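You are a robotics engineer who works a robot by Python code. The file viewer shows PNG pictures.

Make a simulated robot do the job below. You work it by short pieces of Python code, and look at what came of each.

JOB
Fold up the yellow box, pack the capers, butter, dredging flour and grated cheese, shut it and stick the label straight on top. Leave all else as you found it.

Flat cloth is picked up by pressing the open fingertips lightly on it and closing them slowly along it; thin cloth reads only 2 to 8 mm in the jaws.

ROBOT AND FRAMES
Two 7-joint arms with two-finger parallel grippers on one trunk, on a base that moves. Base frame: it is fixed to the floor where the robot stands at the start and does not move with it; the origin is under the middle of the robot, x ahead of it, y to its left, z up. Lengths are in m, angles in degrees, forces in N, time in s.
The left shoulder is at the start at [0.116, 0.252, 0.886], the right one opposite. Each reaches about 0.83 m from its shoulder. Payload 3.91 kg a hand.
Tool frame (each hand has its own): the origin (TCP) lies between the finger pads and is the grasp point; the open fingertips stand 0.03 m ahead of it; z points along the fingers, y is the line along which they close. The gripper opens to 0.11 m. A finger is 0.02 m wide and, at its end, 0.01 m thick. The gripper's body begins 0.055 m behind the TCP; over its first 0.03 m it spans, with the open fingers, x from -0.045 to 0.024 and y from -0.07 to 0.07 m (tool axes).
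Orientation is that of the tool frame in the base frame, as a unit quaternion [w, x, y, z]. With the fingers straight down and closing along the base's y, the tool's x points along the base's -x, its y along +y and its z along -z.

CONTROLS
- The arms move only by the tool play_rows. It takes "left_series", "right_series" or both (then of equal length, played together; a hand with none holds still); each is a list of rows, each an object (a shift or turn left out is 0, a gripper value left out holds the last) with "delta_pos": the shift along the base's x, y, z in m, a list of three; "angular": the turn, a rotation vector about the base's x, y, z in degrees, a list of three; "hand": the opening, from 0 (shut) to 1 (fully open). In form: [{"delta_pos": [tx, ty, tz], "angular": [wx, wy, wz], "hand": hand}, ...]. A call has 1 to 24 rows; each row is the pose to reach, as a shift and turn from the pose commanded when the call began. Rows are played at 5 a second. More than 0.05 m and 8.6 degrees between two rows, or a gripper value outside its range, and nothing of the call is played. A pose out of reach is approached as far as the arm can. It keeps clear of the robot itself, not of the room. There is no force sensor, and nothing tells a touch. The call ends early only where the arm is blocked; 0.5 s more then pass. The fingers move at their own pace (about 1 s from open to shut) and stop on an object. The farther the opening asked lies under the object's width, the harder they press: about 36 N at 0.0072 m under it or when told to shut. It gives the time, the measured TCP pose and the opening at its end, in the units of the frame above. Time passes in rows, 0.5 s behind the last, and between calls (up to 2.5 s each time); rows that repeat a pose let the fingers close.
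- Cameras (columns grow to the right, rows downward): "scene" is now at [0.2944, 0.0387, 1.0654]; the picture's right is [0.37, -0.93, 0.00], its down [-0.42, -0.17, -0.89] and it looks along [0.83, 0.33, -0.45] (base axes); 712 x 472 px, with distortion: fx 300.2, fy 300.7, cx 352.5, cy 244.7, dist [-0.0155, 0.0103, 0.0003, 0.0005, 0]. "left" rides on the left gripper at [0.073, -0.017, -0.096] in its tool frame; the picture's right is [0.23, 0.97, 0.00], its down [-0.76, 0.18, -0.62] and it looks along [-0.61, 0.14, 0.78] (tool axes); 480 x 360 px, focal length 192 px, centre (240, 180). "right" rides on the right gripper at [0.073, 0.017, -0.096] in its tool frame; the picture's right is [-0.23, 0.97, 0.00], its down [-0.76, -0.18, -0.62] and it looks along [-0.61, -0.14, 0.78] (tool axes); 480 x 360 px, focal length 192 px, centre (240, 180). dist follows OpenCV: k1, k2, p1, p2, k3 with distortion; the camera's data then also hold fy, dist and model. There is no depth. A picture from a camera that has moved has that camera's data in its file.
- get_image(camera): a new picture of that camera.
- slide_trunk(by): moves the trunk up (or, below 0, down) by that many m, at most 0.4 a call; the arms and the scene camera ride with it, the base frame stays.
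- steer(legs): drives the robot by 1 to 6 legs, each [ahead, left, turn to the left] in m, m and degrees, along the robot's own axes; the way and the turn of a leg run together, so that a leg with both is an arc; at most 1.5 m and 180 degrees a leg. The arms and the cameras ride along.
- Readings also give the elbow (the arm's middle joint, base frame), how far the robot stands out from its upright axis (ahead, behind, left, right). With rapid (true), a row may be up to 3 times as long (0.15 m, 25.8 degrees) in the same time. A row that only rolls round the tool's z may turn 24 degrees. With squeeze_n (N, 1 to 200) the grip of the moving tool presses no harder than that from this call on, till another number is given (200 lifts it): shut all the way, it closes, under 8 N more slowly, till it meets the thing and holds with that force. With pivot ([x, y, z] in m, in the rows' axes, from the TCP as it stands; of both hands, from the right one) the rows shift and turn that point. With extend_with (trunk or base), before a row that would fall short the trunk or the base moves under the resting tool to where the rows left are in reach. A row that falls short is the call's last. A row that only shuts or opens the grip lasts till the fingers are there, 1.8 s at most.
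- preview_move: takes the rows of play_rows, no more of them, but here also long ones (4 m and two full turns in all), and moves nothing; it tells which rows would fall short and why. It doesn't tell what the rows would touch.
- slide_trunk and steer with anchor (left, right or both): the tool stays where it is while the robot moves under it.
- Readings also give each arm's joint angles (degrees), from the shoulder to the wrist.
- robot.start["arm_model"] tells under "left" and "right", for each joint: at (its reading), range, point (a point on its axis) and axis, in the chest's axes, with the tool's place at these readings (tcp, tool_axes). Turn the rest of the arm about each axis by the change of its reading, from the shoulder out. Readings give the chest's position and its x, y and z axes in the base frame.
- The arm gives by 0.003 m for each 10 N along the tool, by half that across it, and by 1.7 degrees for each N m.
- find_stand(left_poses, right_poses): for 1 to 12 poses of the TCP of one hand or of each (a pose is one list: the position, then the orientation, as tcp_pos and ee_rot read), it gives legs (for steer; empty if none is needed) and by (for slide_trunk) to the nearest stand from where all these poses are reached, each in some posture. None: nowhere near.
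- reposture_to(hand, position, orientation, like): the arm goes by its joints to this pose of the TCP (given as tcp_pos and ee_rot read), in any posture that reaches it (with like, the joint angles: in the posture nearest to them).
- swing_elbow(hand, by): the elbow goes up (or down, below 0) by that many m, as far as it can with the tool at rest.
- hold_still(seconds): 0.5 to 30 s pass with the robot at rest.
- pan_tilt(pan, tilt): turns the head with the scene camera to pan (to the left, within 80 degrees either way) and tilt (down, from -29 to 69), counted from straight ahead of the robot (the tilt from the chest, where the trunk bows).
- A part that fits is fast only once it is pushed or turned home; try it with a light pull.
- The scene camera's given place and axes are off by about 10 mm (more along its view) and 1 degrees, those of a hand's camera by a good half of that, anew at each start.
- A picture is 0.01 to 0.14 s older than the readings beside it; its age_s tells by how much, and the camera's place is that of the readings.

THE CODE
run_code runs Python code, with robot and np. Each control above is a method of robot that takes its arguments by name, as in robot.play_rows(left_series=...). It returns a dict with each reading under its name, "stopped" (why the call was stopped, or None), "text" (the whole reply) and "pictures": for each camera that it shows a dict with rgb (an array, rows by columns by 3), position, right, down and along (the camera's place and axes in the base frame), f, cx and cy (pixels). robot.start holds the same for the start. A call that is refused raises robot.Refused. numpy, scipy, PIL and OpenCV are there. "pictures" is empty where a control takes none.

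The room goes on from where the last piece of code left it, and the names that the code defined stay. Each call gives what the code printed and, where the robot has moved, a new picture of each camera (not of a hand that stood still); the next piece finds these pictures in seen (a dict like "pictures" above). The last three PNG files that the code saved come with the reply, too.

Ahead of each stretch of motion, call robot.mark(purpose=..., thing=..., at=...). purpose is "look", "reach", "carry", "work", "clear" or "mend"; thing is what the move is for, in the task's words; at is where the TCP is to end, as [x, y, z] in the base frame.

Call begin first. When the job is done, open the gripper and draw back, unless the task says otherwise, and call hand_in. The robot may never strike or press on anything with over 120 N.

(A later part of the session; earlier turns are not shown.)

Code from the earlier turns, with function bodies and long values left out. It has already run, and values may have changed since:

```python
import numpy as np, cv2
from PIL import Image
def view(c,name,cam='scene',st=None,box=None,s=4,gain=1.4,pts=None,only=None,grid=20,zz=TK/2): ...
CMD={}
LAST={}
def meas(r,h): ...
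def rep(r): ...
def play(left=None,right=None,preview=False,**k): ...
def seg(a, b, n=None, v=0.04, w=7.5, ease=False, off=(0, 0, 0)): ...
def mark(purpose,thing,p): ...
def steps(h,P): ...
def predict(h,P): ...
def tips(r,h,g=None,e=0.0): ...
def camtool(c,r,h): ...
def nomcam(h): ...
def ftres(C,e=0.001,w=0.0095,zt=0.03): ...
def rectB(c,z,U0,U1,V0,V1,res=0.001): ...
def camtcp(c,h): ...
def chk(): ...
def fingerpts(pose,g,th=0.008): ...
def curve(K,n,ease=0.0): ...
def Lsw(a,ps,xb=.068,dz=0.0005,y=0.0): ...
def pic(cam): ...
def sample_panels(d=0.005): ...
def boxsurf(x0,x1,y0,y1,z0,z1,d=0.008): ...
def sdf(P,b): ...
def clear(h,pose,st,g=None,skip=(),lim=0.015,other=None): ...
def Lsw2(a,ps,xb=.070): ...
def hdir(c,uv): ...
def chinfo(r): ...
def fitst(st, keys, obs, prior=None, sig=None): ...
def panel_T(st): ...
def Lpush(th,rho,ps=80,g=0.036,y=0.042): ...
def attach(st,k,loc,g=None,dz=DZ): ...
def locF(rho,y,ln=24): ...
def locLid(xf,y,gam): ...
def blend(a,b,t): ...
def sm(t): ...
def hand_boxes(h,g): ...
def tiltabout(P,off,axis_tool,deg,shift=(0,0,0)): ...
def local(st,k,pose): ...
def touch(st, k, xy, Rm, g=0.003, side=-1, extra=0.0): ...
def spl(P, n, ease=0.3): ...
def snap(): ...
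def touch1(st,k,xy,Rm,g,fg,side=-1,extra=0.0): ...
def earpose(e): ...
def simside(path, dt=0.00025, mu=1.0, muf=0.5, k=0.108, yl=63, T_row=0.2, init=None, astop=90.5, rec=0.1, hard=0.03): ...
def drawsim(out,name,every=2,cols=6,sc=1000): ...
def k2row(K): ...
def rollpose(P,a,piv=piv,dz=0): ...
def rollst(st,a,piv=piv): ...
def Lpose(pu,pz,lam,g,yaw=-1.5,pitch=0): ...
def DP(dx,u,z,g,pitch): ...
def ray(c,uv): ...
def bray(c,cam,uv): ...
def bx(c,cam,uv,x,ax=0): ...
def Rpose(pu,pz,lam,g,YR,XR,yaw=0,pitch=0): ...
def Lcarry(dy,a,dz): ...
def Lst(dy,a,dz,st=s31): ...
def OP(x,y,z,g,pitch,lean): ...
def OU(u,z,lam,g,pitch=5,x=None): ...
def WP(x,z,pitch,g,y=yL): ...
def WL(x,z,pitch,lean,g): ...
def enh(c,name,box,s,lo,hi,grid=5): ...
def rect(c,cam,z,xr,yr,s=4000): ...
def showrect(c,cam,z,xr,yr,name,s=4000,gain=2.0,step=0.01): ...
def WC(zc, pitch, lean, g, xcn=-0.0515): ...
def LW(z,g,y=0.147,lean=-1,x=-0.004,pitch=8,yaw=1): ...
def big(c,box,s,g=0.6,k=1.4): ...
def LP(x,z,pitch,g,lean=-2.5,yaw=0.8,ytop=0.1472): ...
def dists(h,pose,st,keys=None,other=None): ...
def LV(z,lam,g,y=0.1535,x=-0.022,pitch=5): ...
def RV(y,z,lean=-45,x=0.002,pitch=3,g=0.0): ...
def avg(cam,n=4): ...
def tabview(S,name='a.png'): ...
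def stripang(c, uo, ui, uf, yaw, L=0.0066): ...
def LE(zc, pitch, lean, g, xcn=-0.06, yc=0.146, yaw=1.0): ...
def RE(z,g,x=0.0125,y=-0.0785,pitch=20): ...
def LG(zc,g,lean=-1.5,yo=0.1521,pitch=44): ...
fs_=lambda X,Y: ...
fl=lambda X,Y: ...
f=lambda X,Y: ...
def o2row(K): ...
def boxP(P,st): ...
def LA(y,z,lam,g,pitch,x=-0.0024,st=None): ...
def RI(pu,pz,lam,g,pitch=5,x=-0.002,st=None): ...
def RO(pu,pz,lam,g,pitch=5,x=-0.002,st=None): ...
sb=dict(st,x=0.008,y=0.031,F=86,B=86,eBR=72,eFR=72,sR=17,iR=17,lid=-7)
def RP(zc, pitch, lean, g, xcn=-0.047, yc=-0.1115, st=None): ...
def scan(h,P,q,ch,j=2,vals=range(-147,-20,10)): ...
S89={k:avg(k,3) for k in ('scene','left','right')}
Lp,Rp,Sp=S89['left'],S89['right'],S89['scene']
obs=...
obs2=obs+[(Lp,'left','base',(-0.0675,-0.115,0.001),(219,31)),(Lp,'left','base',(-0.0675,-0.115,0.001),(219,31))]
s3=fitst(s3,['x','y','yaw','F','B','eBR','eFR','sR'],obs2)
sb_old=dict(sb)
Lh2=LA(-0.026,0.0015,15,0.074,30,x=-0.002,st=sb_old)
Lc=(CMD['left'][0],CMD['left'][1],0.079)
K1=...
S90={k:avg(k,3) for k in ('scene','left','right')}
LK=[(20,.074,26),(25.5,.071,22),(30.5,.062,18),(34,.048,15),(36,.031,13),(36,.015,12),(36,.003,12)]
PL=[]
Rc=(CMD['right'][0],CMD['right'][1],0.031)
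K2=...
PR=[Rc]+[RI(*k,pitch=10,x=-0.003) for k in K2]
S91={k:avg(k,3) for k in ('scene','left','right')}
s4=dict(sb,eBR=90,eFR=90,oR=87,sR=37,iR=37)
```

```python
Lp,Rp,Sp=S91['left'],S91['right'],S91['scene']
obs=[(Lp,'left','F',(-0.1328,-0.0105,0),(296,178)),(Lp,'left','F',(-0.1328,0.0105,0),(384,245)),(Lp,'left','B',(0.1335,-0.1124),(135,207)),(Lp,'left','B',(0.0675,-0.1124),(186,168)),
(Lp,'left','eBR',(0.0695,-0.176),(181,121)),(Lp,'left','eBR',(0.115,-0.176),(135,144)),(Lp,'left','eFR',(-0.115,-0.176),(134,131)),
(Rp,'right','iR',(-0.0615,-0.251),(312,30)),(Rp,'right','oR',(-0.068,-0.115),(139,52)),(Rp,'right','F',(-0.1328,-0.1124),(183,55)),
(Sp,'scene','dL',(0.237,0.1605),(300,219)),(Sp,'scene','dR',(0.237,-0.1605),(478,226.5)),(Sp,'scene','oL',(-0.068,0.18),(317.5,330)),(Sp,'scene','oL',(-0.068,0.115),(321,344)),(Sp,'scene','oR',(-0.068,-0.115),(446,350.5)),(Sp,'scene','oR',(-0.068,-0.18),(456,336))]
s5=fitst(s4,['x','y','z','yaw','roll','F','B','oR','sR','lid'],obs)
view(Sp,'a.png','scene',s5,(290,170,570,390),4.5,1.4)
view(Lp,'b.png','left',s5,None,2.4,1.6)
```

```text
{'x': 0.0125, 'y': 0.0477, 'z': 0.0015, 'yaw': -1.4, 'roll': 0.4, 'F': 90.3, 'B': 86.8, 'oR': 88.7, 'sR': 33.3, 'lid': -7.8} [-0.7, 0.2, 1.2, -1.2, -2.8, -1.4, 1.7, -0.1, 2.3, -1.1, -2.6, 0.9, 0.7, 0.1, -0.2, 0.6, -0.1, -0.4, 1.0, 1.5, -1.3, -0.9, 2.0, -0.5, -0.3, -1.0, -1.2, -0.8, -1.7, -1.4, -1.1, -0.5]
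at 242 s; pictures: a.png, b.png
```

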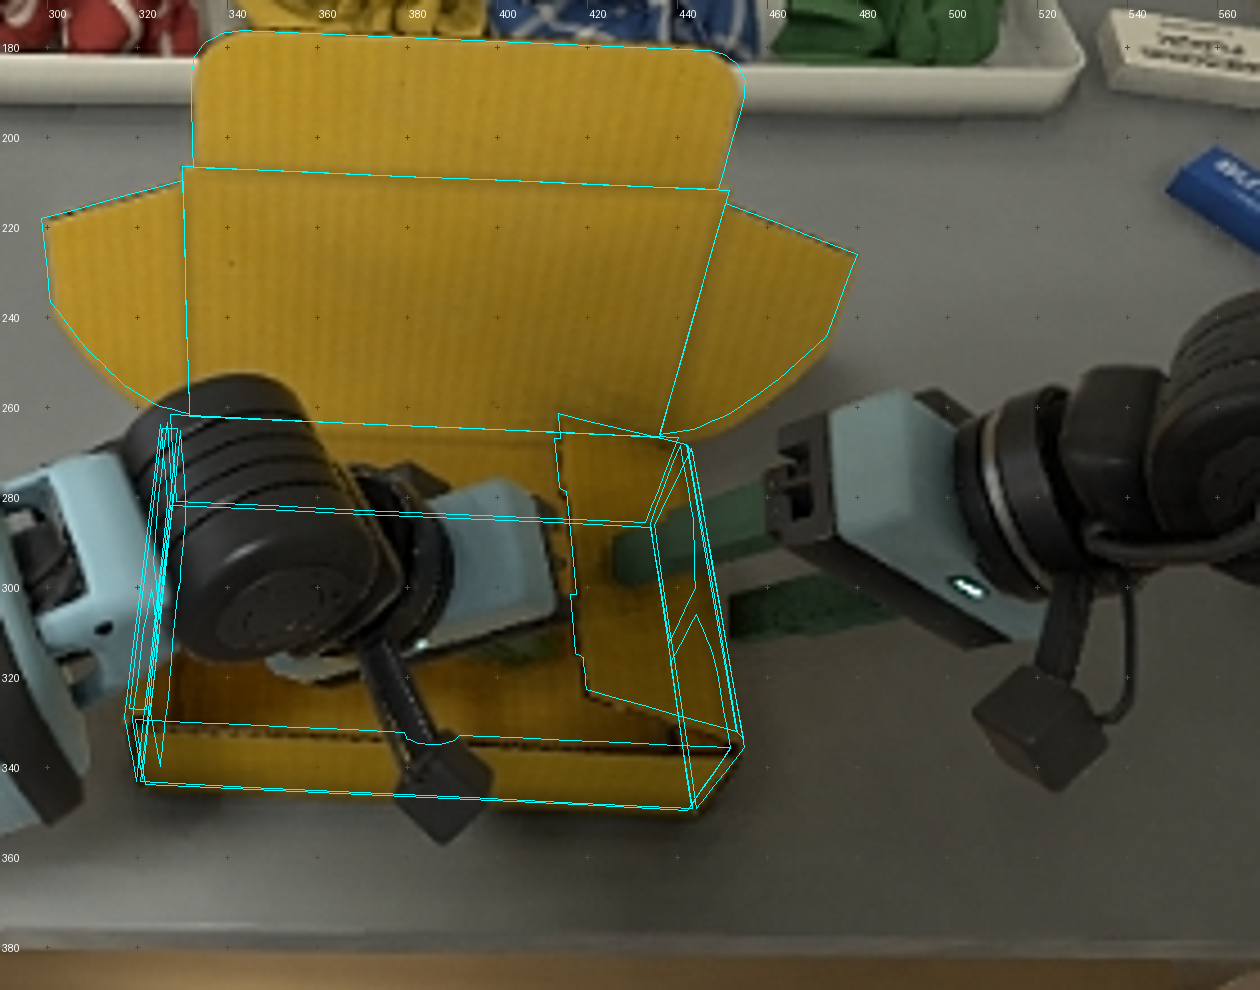

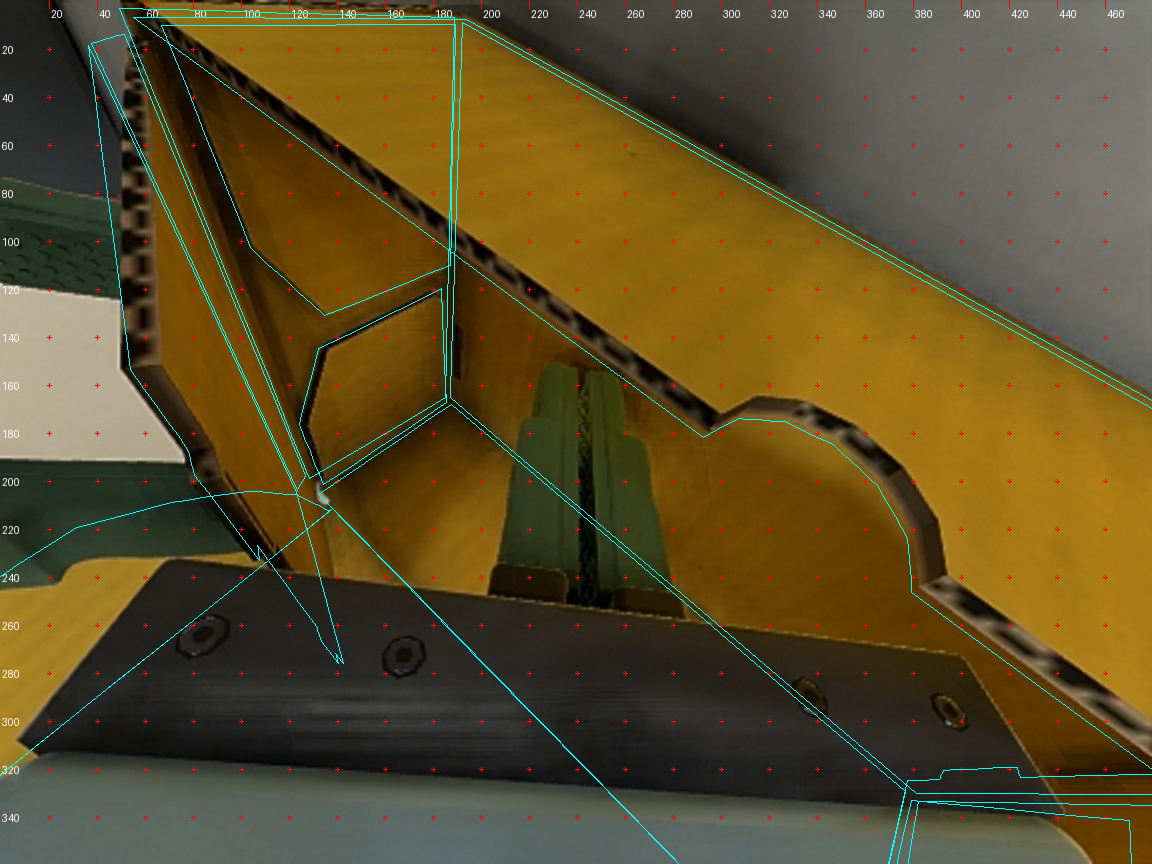

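```python
sb.update(x=0.0115,y=0.0468,yaw=-1.3,F=90,B=87)
Lc=(CMD['left'][0],CMD['left'][1],0.003)
Lg=LA(-0.026,0.0005,42,0.003,10,x=-0.002,st=sb_old)
print(clear('left',Lg,sb,skip=('oR','sR','iR')))
# outer pad tip: u, z, lean, gap, pitch, x
K3=[(0.0035,0.047,32,.059,12,-0.002),(0.0025,0.043,25,.055,15,0.0),(0.002,0.038,19,.050,18,0.002),(0.002,0.033,13,.044,22,0.004),(0.002,0.029,8.5,.036,26,0.006),(0.002,0.026,4,.026,30,0.008),(0.0015,0.024,1,.016,33,0.010),(0.001,0.023,-1,.010,35,0.011)]
PR=[RO(u,z,l,g,pitch=pt,x=x) for u,z,l,g,pt,x in K3];PR.append(PR[-1])
print(steps('right',PR));predict('right',PR)
s6=dict(sb,eBR=90,eFR=90,oR=90,sR=60,iR=120)
for x in PR: print(clear('right',x,s6,skip=('eFR','eBR','iR'),other=Lg), (x[0]+x[1]@[0.022,0,-0.055]).round(4))
```

```text
base:f+tip:-1 F:cam:12 table:f+tip:1
(np.float64(0.009), np.float64(7.6))
right err 0.0 margin [73. 65. 42. 22.  8. 37. 62.] step 12.0 end [  87.   42. -105.  122. -156.   78.  -83.] elbow end [-0.14 -0.35  0.3 ] y range -0.41 -0.35
oR:f-tip:1 sR:f-tip:13 OTHER:f+:30 [-0.0327 -0.0873  0.1293]
oR:f-tip:-0 sR:f-tip:11 OTHER:f+tip:30 [-0.0346 -0.0771  0.1239]
oR:f-tip:-1 sR:f-:10 OTHER:f+tip:23 [-0.0363 -0.0696  0.1161]
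oR:f-tip:-1 sR:f-:8 OTHER:f+tip:18 [-0.0393 -0.0635  0.1067]
oR:f-tip:-1 sR:f-:6 OTHER:rail:16 [-0.042  -0.0611  0.0977]
oR:f-tip:-1 sR:f-:3 OTHER:rail:13 [-0.0445 -0.0604  0.0894]
oR:f-tip:-1 sR:f-:0 OTHER:rail:13 [-0.0457 -0.0615  0.0834]
base:f+tip:14 F:rail:14 oR:f-:-3 sR:f-:-2 OTHER:rail:13 [-0.0468 -0.0619  0.0799]
base:f+tip:14 F:rail:14 oR:f-:-3 sR:f-:-2 OTHER:rail:13 [-0.0468 -0.0619  0.0799]
at 242 s; pictures: none, as the robot has not moved
```

```python
mark('work','yellow box: right inner wall rolled over the ears',PR[-1][0])
r=play(left=seg(Lc,Lg,2),right=PR)
S92={k:avg(k,3) for k in ('scene','left','right')}
view(S92['scene'],'a.png','scene',s6,(290,220,530,390),5,1.4)
big(S92['left'],(60,0,300,240),4.5,0.55,1.5).save('b.png')
big(S92['right'],(100,0,400,300),3.5,0.55,1.5).save('c.png')
```

```text
t 243.6 stopped None
  left tcp [0.0102 0.0191 0.0324] tip [ 0.0156 -0.0005  0.0103] err mm [-0.5  0.9  1.3] deg [ 0.4 -0.5  0.7] gap 0.0017 
     q [61.5, 13.4, -68.4, 89.1, 53.9, -53.0, 63.5] elbow [-0.18  0.41  0.17]
  right tcp [ 0.0011 -0.0561  0.06  ] tip [ 0.0182 -0.0559  0.0354] err mm [-1.7  7.5 12.5] deg [ 2.3  0.2 -0.1] gap 0.0214 
     q [96.0, 40.8, -113.4, 123.1, -153.4, 73.7, -75.4] elbow [-0.13 -0.34  0.33]
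at 244 s; pictures: scene, right, left, a.png, b.png, c.png
```

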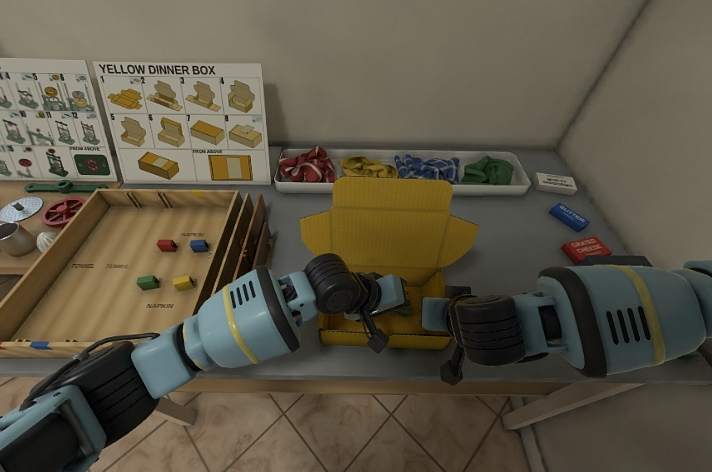

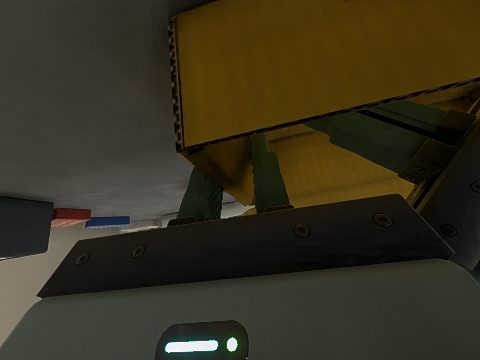

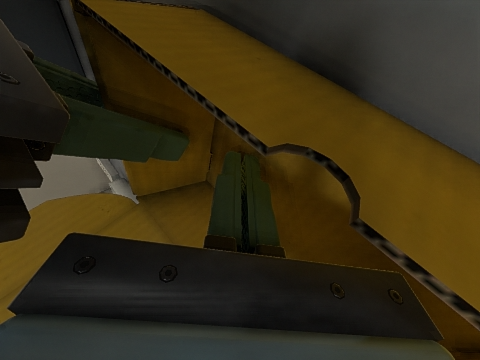

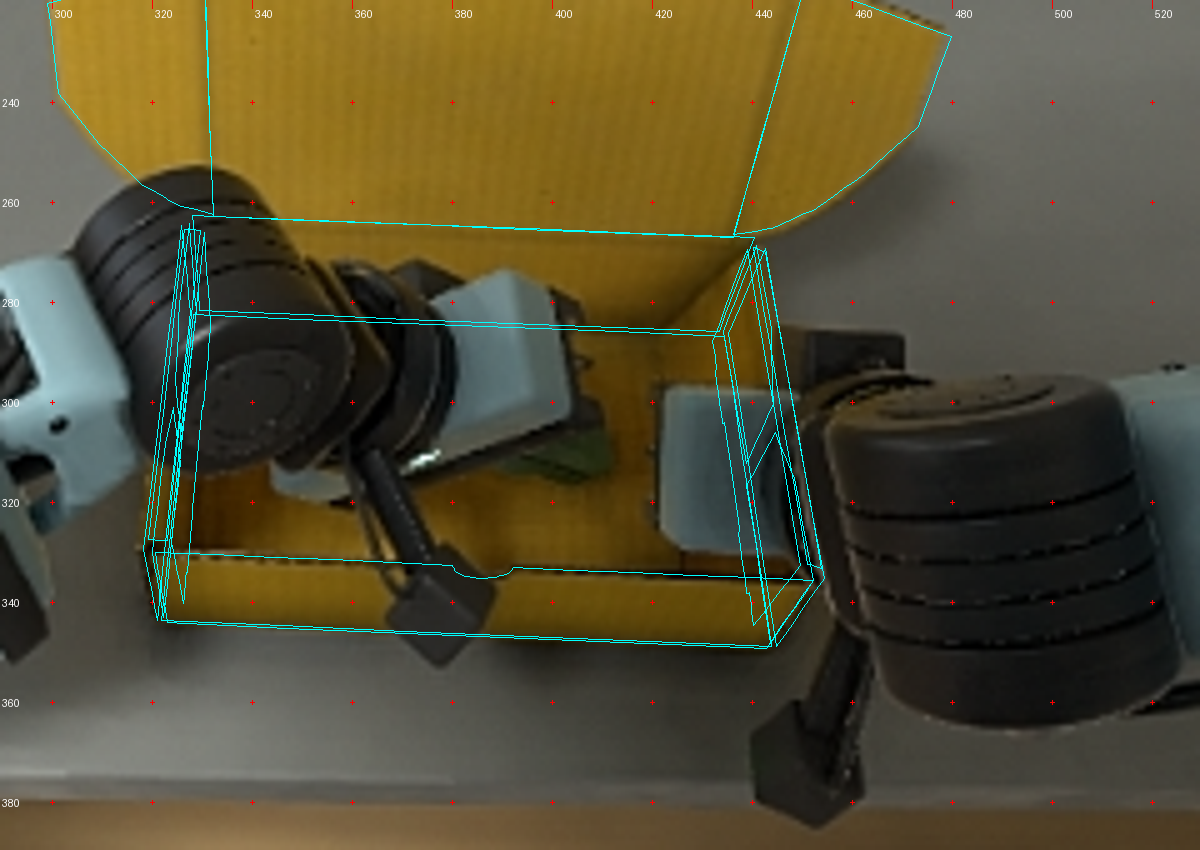

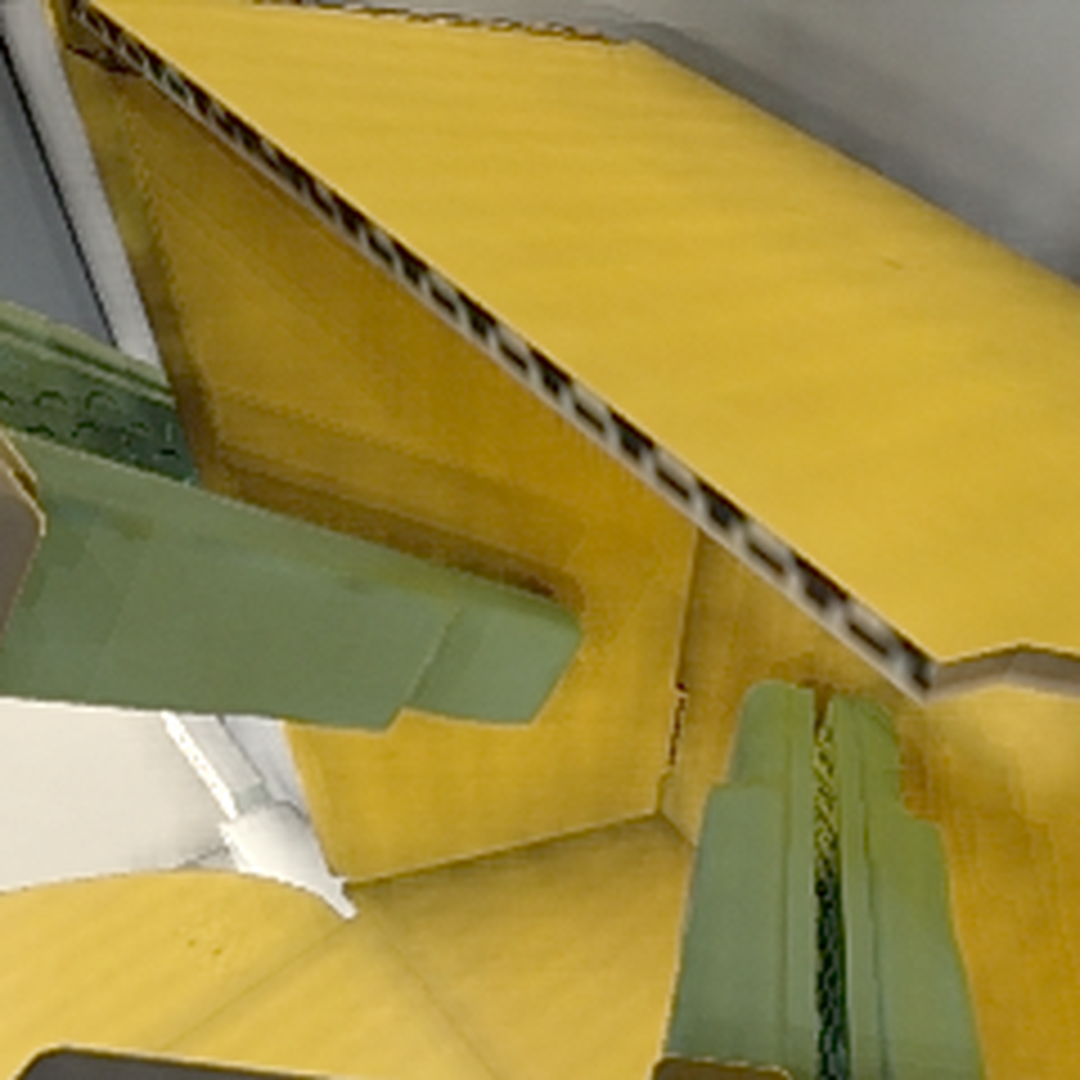

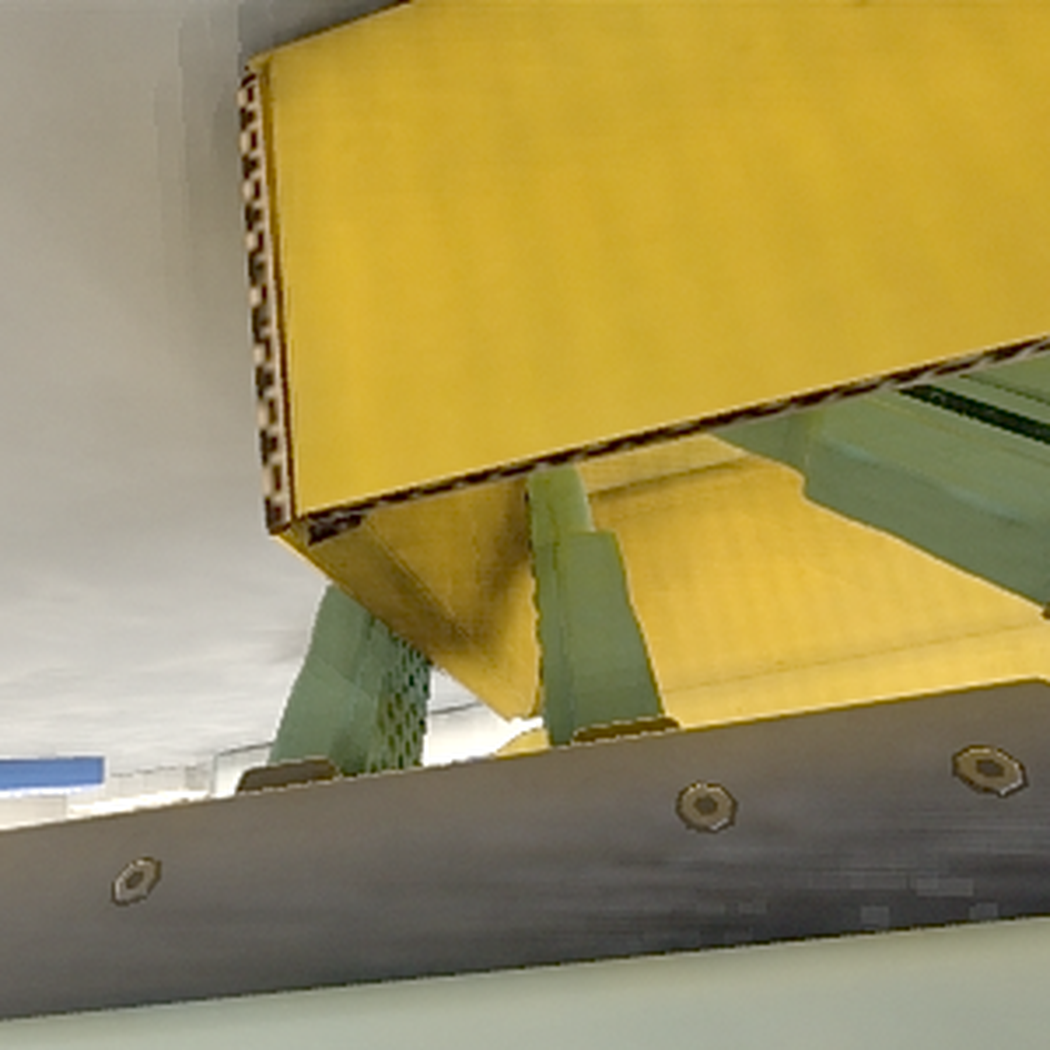

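```python
Lp,Rp,Sp=S92['left'],S92['right'],S92['scene']
obs=[(Lp,'left','F',(-0.1328,-0.0105,0),(266,152)),(Lp,'left','F',(-0.1328,0.0105,0),(354,224)),(Lp,'left','B',(0.1335,-0.1124),(137,200)),(Lp,'left','F',(-0.0675,-0.1124,0),(200,9.5)),
(Lp,'left','iR',(0.0615,-0.251,0),(206.5,180.5)),(Lp,'left','iR',(0.065,-0.1865,0),(135,197)),(Lp,'left','iR',(0.024,-0.254,0),(212,152)),(Lp,'left','iR',(-0.065,-0.1865,0),(76,11)),
(Rp,'right','oR',(-0.068,-0.115),(171,19)),(Rp,'right','oR',(-0.068,-0.18),(179,151)),(Rp,'right','iR',(-0.065,-0.1865),(189,154)),(Rp,'right','iR',(0.065,-0.1865,0),(246,205)),
(Sp,'scene','oL',(-0.068,0.18),(317.5,330)),(Sp,'scene','oL',(-0.068,0.115),(321,344)),(Sp,'scene','oR',(-0.068,-0.115),(445,350.5))]
s7=fitst(dict(s6,sR=90,iR=65),['x','y','z','yaw','F','B','oR','sR','iR'],obs)
view(Lp,'b.png','left',s7,(60,0,300,240),4.5,2.2)
view(Rp,'c.png','right',s7,(150,110,280,220),8,2.2)
TT=panel_T(s7);print([ (TT['iR'][0]@np.array(p)+TT['iR'][1]).round(4) for p in [(0.036,-0.254,0),(0.036,-0.254,0.0028),(0,-0.1865,0.0014)]])
```

```text
{'x': 0.0131, 'y': 0.0494, 'z': 0.002, 'yaw': -1.2, 'F': 89.1, 'B': 85.0, 'oR': 87.3, 'sR': 99.5, 'iR': 63.6} [-1.2, 0.2, 0.7, 0.0, -3.1, 1.8, 1.5, -0.8, -3.2, 0.4, -0.4, 1.3, -1.9, 2.3, -0.2, 5.9, -2.4, -3.0, -11.6, 1.4, 7.3, -4.5, 5.4, -1.1, -0.7, -1.9, -1.4, -1.7, -1.5, -2.9]
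[array([ 0.0472, -0.0376,  0.0063]), array([ 0.0471, -0.0403,  0.0054]), array([ 0.0107, -0.0608,  0.0694])]
at 244 s; pictures: b.png, c.png
```

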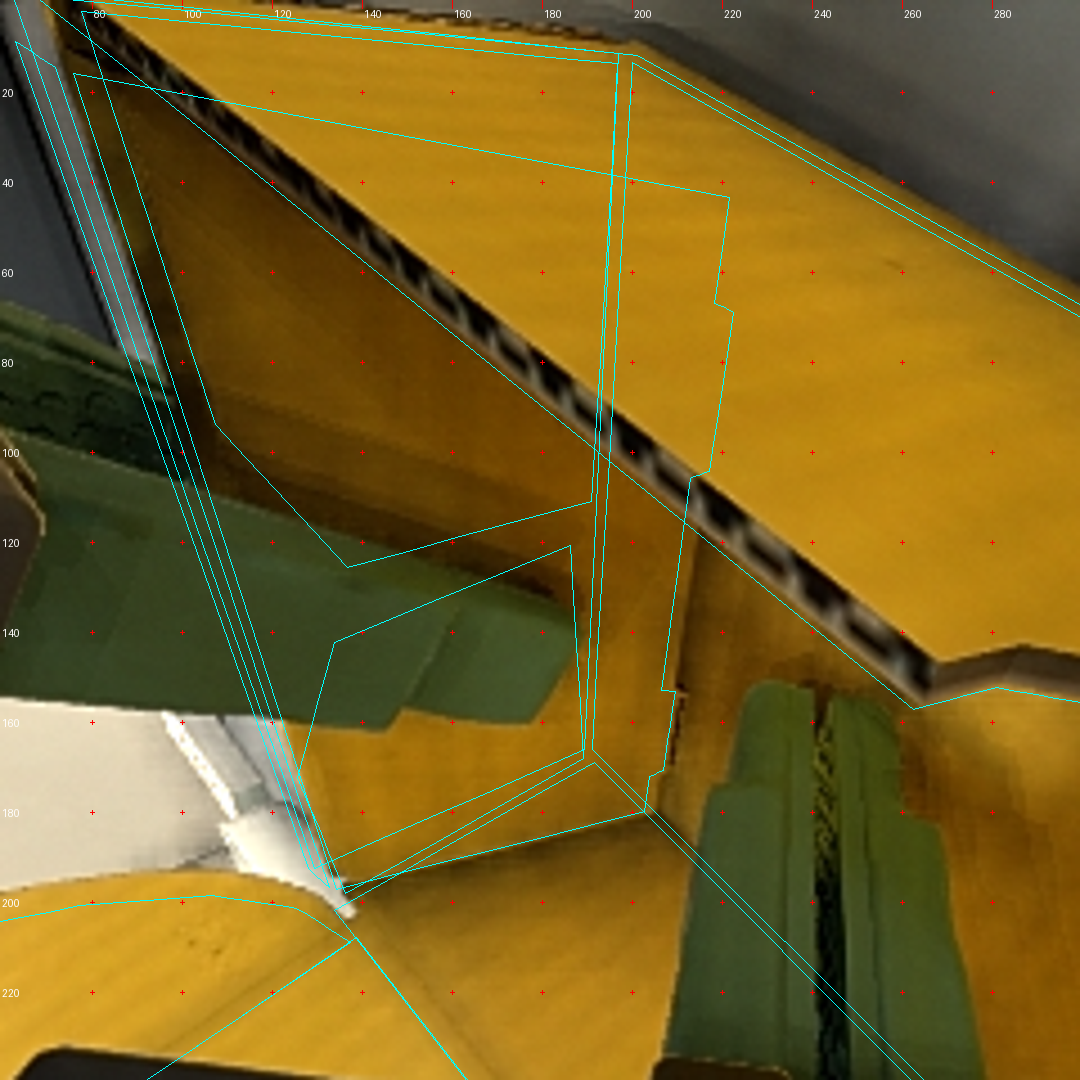

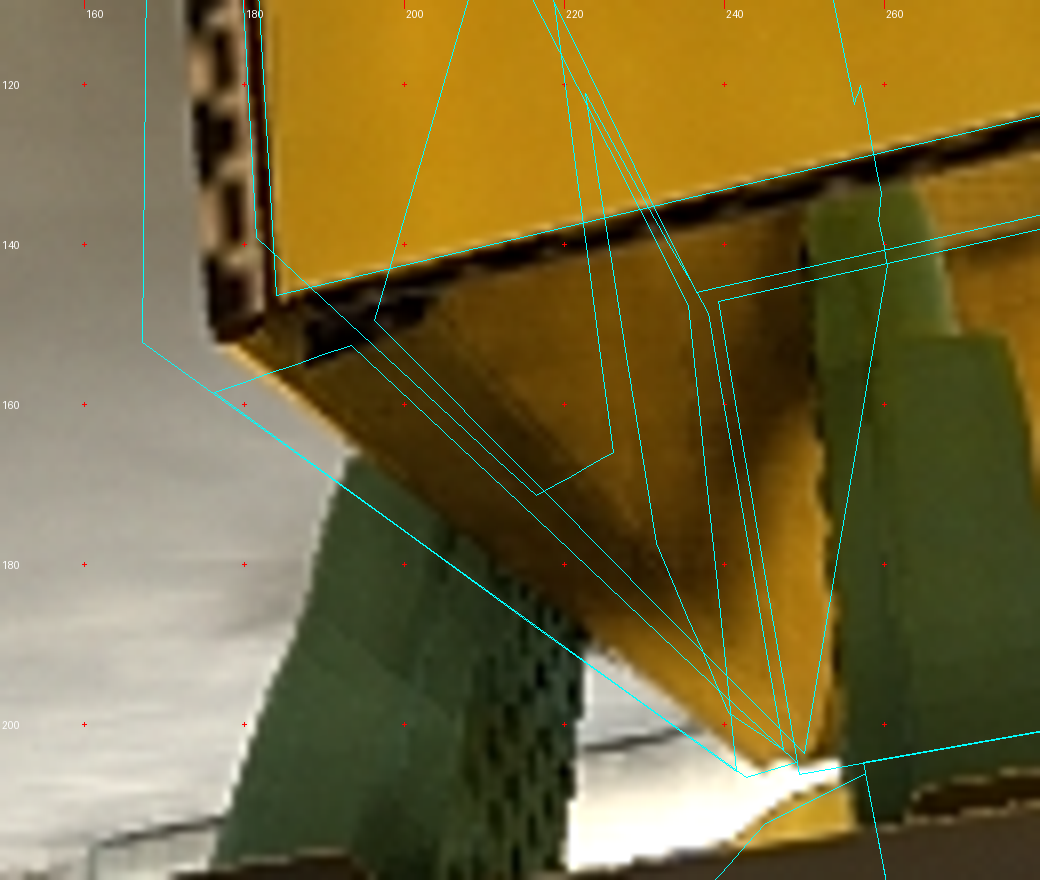

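```python
sb.update(x=0.012,y=0.0475,yaw=-1.2)
Rc=(CMD['right'][0],CMD['right'][1],0.010)
u1=RO(0.0005,0.031,-1.5,0.010,pitch=35,x=0.010);u2=RO(0.0005,0.036,-2,0.009,pitch=35,x=0.009);u3=RO(0.0005,0.0385,-2,0.007,pitch=35,x=0.008)
mark('mend','yellow box: right inner wall out against the ears',u3[0])
r=play(right=[u1,u2,u3,u3])
S93={k:avg(k,3) for k in ('scene','left','right')}
big(S93['left'],(60,0,300,240),4.5,0.55,1.5).save('b.png')
big(S93['right'],(150,100,290,240),7,0.55,1.5).save('c.png')
```

```text
t 245.3 stopped None
  left tcp [0.012  0.0193 0.0321] tip [ 0.0173 -0.0002  0.01  ] err mm [1.3 1.1 1. ] deg [ 0.6 -0.3  0.6] gap 0.0016 
     q [61.6, 13.5, -68.4, 89.3, 54.1, -53.3, 63.5] elbow [-0.18  0.41  0.17]
  right tcp [ 0.0025 -0.0637  0.0636] tip [ 0.0196 -0.0645  0.0389] err mm [ 2.1 -0.3  0.7] deg [ 1.   0.3 -0.2] gap 0.0087 
     q [97.0, 40.8, -113.5, 123.4, -152.0, 75.7, -77.0] elbow [-0.12 -0.34  0.34]
at 245 s; pictures: scene, right, b.png, c.png
```

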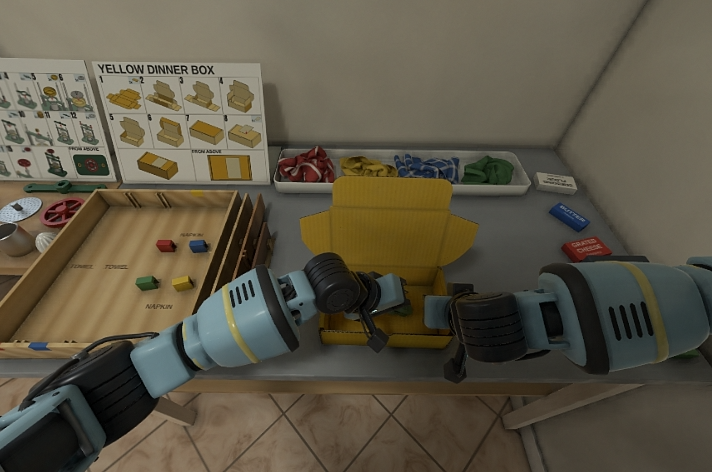

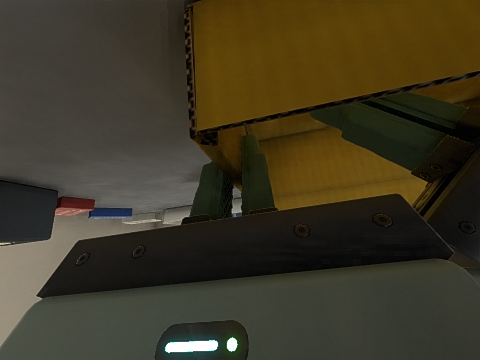

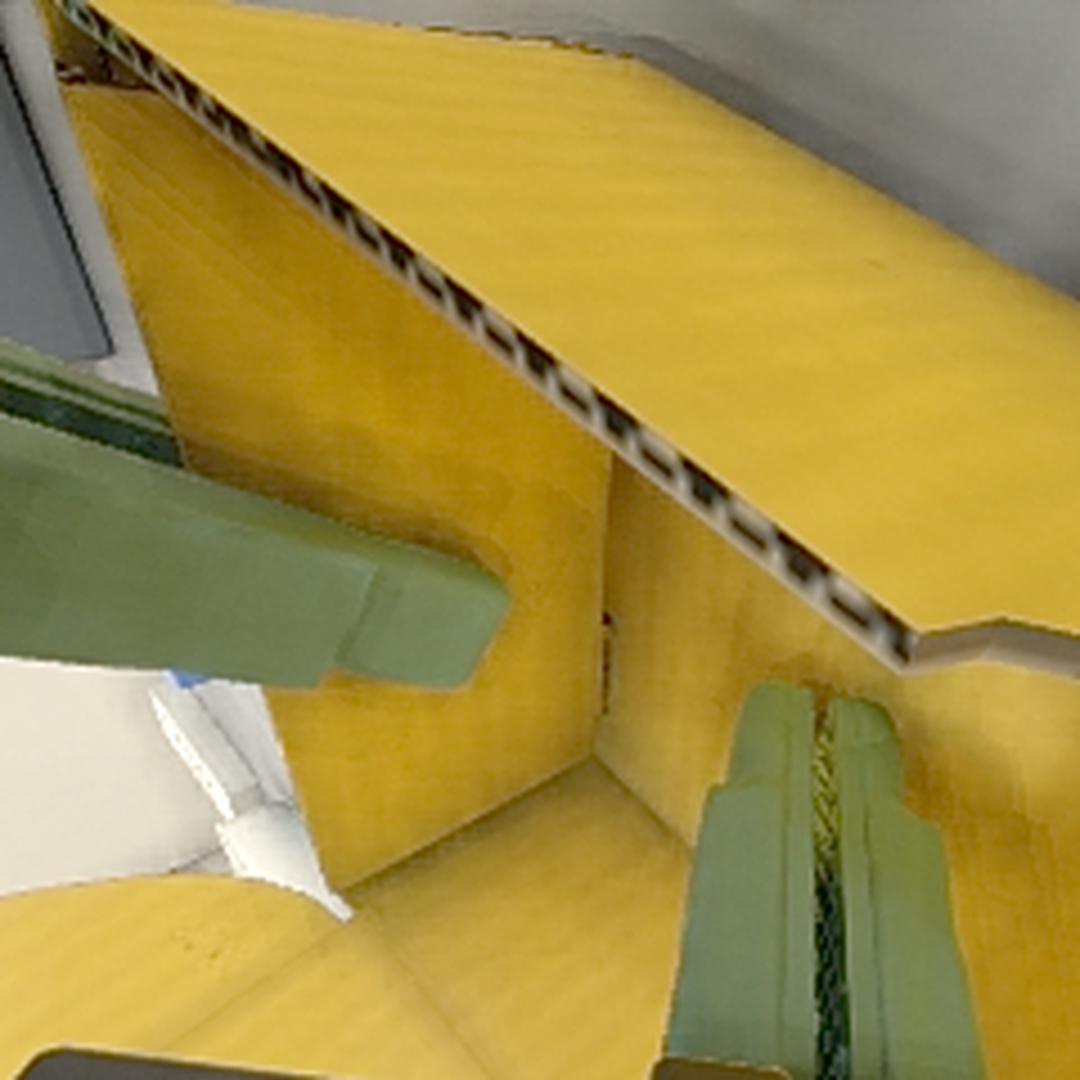

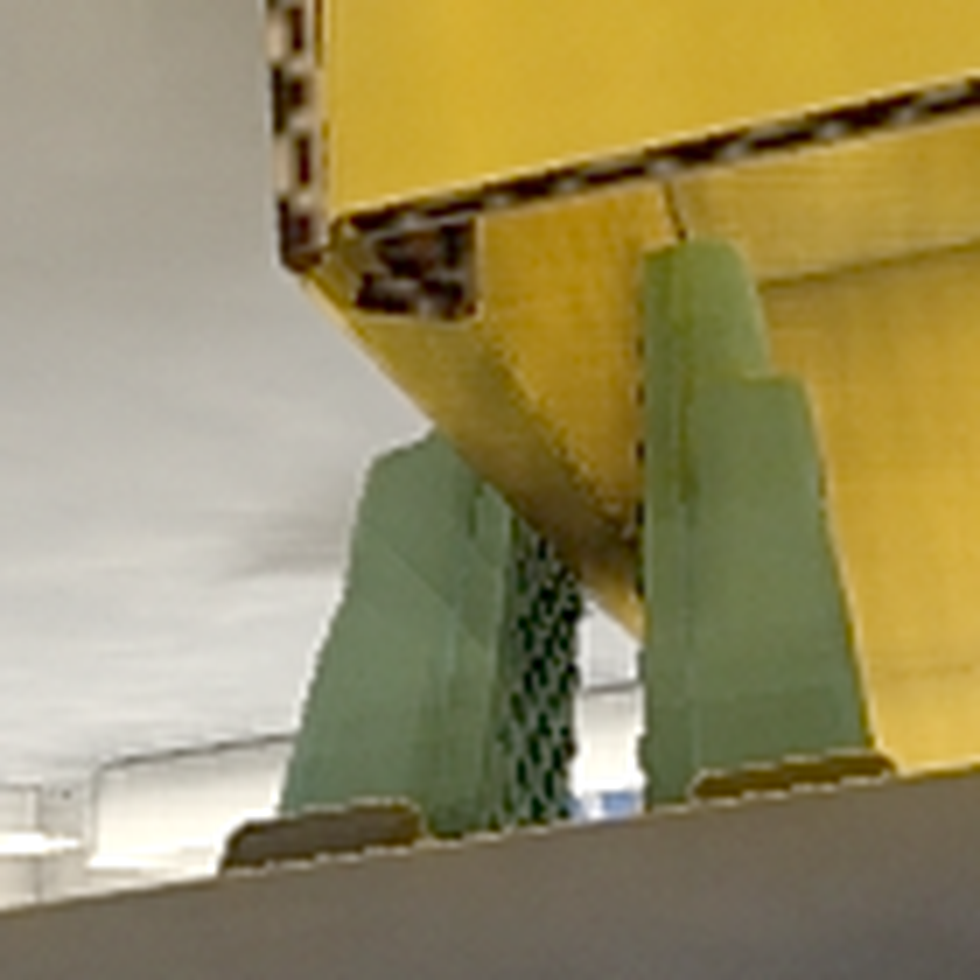

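```python
Rc=(CMD['right'][0],CMD['right'][1],0.0)
print('rail edge now',(meas(LAST['r'],'right')[0]+meas(LAST['r'],'right')[1]@[0.022,0,-0.055]).round(4))
kr=dict(xcn=-0.044,yc=-0.1105)
v1=RP(0.064,38,3.5,0.0,**kr)
print(clear('right',RP(0.069,38,3.5,0.011,**kr),dict(sb,eBR=90,eFR=90,oR=90,sR=90,iR=90),skip=('eFR','eBR'),other=Lg))
P=seg(Rc,v1,5);predict('right',P)
mark('work','yellow box: right inner wall top down',v1[0])
r=play(right=P,squeeze_n=10)
print('rail edge now',(meas(r,'right')[0]+meas(r,'right')[1]@[0.022,0,-0.055]).round(4))
S94={k:avg(k,4) for k in ('scene','left','right')}
ims=[big(S['left'],(170,120,220,180),10,0.55,1.5) for S in (S93,S94)]
im=Image.new('RGB',(1000,600));[im.paste(x,(500*i,0)) for i,x in enumerate(ims)];im.save('b.png')
big(S94['right'],(140,140,280,280),7,0.55,1.5).save('c.png')
```

```text
rail edge now [-0.0468 -0.0619  0.0963]
base:f+tip:6 F:house:15 oR:f-:-2 sR:rail:-2 iR:f+tip:-3 OTHER:house:11 table:f+tip:9
right err 0.0 margin [75. 62. 34. 21.  5. 38. 93.] step 2.0 end [  90.   39. -112.  118. -159.   76.  -79.] elbow end [-0.13 -0.33  0.31] y range -0.34 -0.33
t 246.7 stopped stopped in row 5 (right hand): the arm was blocked; the commanded pose is now the measured one
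  left tcp [0.0142 0.0189 0.0343] tip [ 0.0197 -0.0007  0.0123] err mm [3.5 0.7 3.2] deg [ 0.4 -0.8  0.8] gap 0.0024 
     q [61.6, 13.6, -68.2, 89.5, 53.7, -53.0, 63.6] elbow [-0.18  0.41  0.17]
  right tcp [ 0.0101 -0.0622  0.0576] tip [ 0.028  -0.063   0.0336] err mm [-6.8  3.1 23.3] deg [2.2 1.2 0.3] gap 0.0094 
     q [96.1, 40.4, -114.1, 122.0, -155.2, 75.0, -76.8] elbow [-0.13 -0.34  0.33]
t: 246.7
left_tcp_pos: [0.7222, 0.1373, 0.8331]
left_ee_rot: [0.158, -0.218, 0.905, -0.328]
left_finger_gap: 0.0024
left_joint angles: [61.6, 13.6, -68.2, 89.5, 53.7, -53.0, 63.6]
left_elbow: [0.3876, 0.4154, 0.9685]
right_tcp_pos: [0.7507, 0.0613, 0.8564]
right_ee_rot: [0.311, -0.19, 0.93, 0.051]
right_finger_gap: 0.0094
right_joint angles: [96.1, 40.4, -114.1, 122.0, -155.2, 75.0, -76.8]
right_elbow: [0.7359, -0.2494, 1.1297]
right joints allow a turn about the tool's z of: [270.0, -120.0]
trunk travel left (down, up): [-0.46, 0.054]
robot x, y, heading: [0.2708, 0.0229, 25.0]
stands out: [0.491, 0.28, 0.374, 0.52]
chest position: [0.292, 0.037, 1.2103]
chest axes: [[0.8554, 0.403, -0.3255], [-0.4262, 0.9046, 0.0], [0.2945, 0.1387, 0.9455]]
head pan, tilt: [0.0, 49.9]
stopped in row 5 (right hand): the arm was blocked; the commanded pose is now the measured one
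rail edge now [-0.0404 -0.0607  0.0885]
at 247 s; pictures: scene, right, b.png, c.png
```

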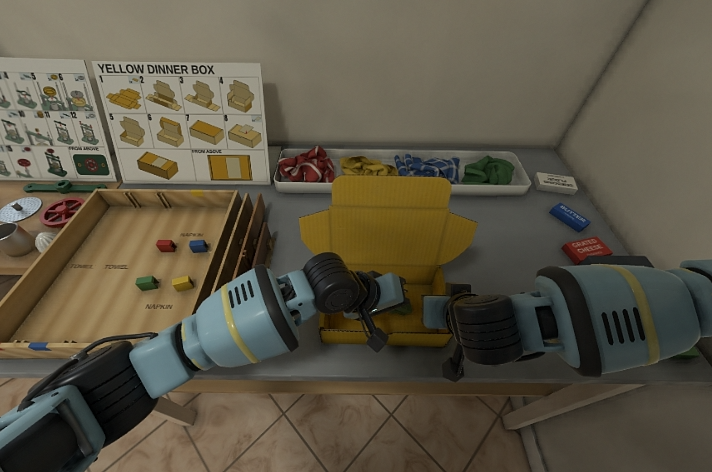

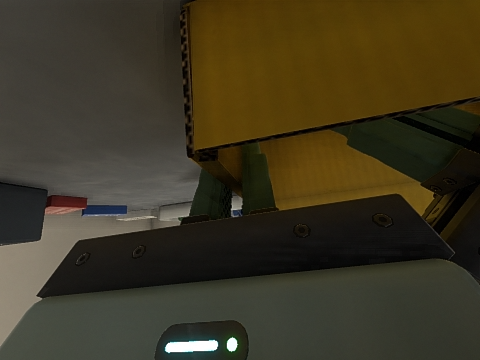

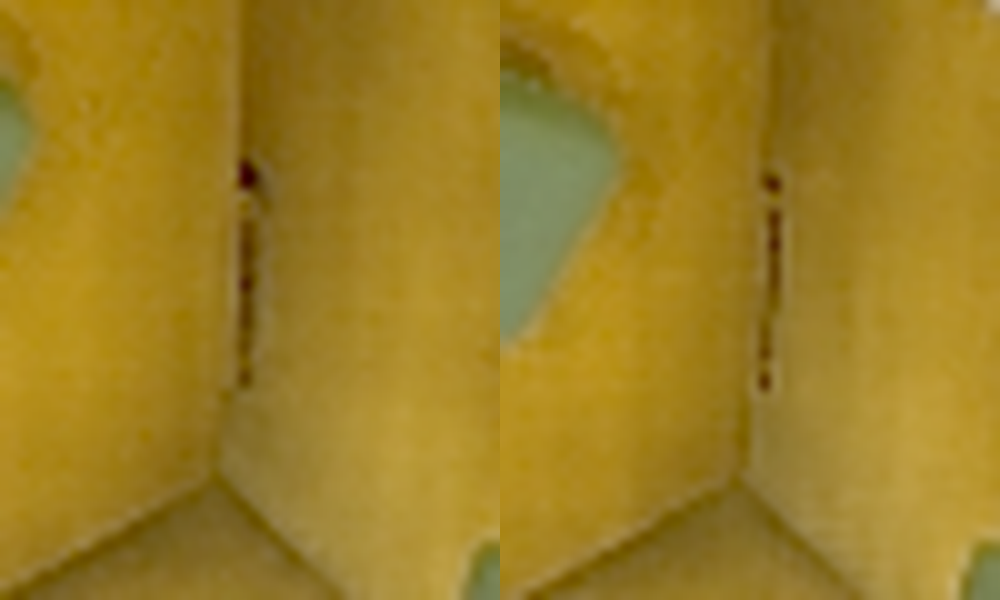

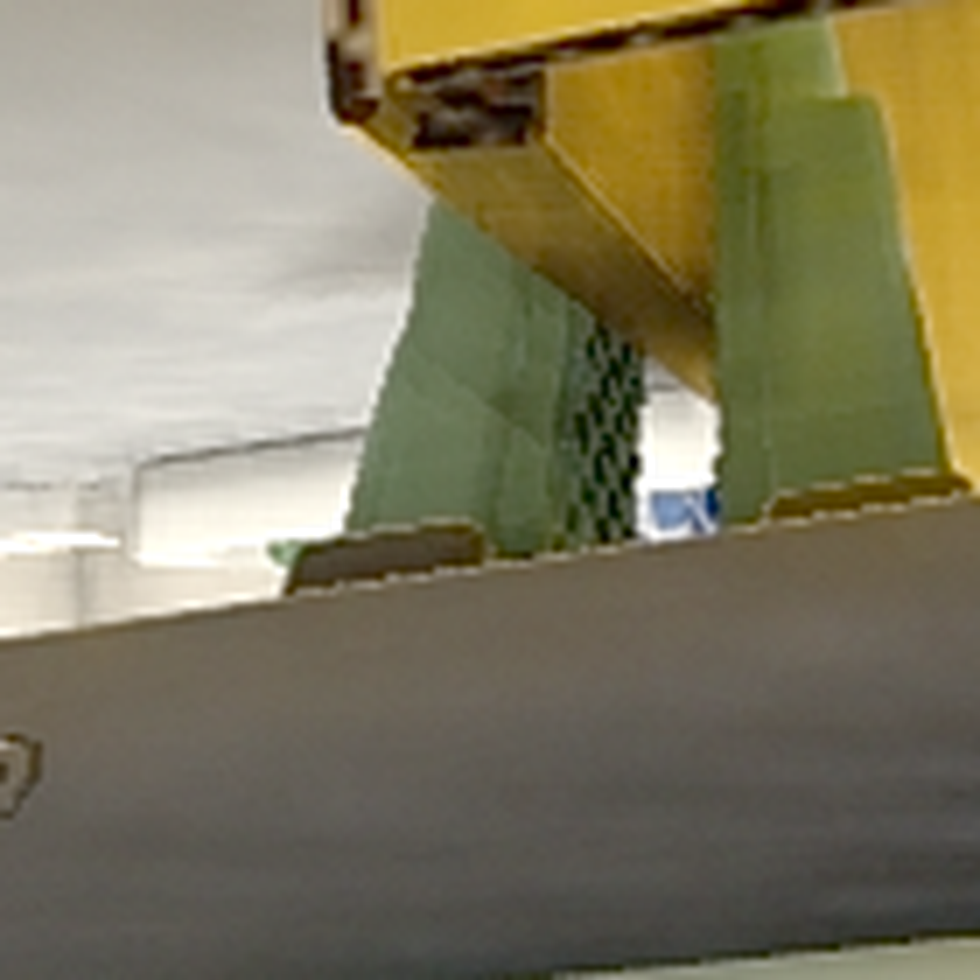

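```python
CMD['right']=meas(LAST['r'],'right')
Lp,Rp,Sp=S94['left'],S94['right'],S94['scene']
sb.update(x=0.0155,y=0.0475)
view(Sp,'a.png','scene',dict(sb,eBR=90,eFR=90,oR=90,sR=80,iR=100),(290,220,530,390),5,1.4)
Rc=(CMD['right'][0],CMD['right'][1],0.0)
v1=RP(0.076,37.5,3.0,0.0,**kr)
print(Rc[0].round(4),v1[0].round(4))
P=[Rc]+seg(Rc,v1,4)
mark('work','yellow box: right inner wall top down',v1[0])
r=play(right=P,squeeze_n=4)
if r['stopped']: CMD['right']=meas(r,'right')
print('rail edge now',(meas(r,'right')[0]+meas(r,'right')[1]@[0.022,0,-0.055]).round(4))
S95={k:avg(k,4) for k in ('scene','left','right')}
ims=[big(S['left'],(170,120,220,180),10,0.55,1.5) for S in (S94,S95)]
im=Image.new('RGB',(1000,600));[im.paste(x,(500*i,0)) for i,x in enumerate(ims)];im.save('b.png')
big(S95['right'],(140,140,280,280),7,0.55,1.5).save('c.png')
```

```text
[ 0.0101 -0.0622  0.0576] [ 0.0201 -0.0643  0.0458]
t 248.1 stopped None
  left tcp [0.0145 0.0189 0.0344] tip [ 0.0201 -0.0007  0.0124] err mm [3.8 0.7 3.3] deg [ 0.4 -1.   0.8] gap 0.0023 
     q [61.6, 13.5, -68.2, 89.3, 53.6, -52.9, 63.5] elbow [-0.18  0.41  0.17]
  right tcp [ 0.0174 -0.0643  0.0472] tip [ 0.0357 -0.0656  0.0234] err mm [-2.7  0.1  1.4] deg [0.5 0.  0.3] gap 0.011 
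     q [95.1, 39.1, -114.6, 119.2, -156.4, 74.6, -77.1] elbow [-0.12 -0.34  0.33]
rail edge now [-0.0335 -0.0622  0.0774]
at 248 s; pictures: scene, right, a.png, b.png, c.png
```

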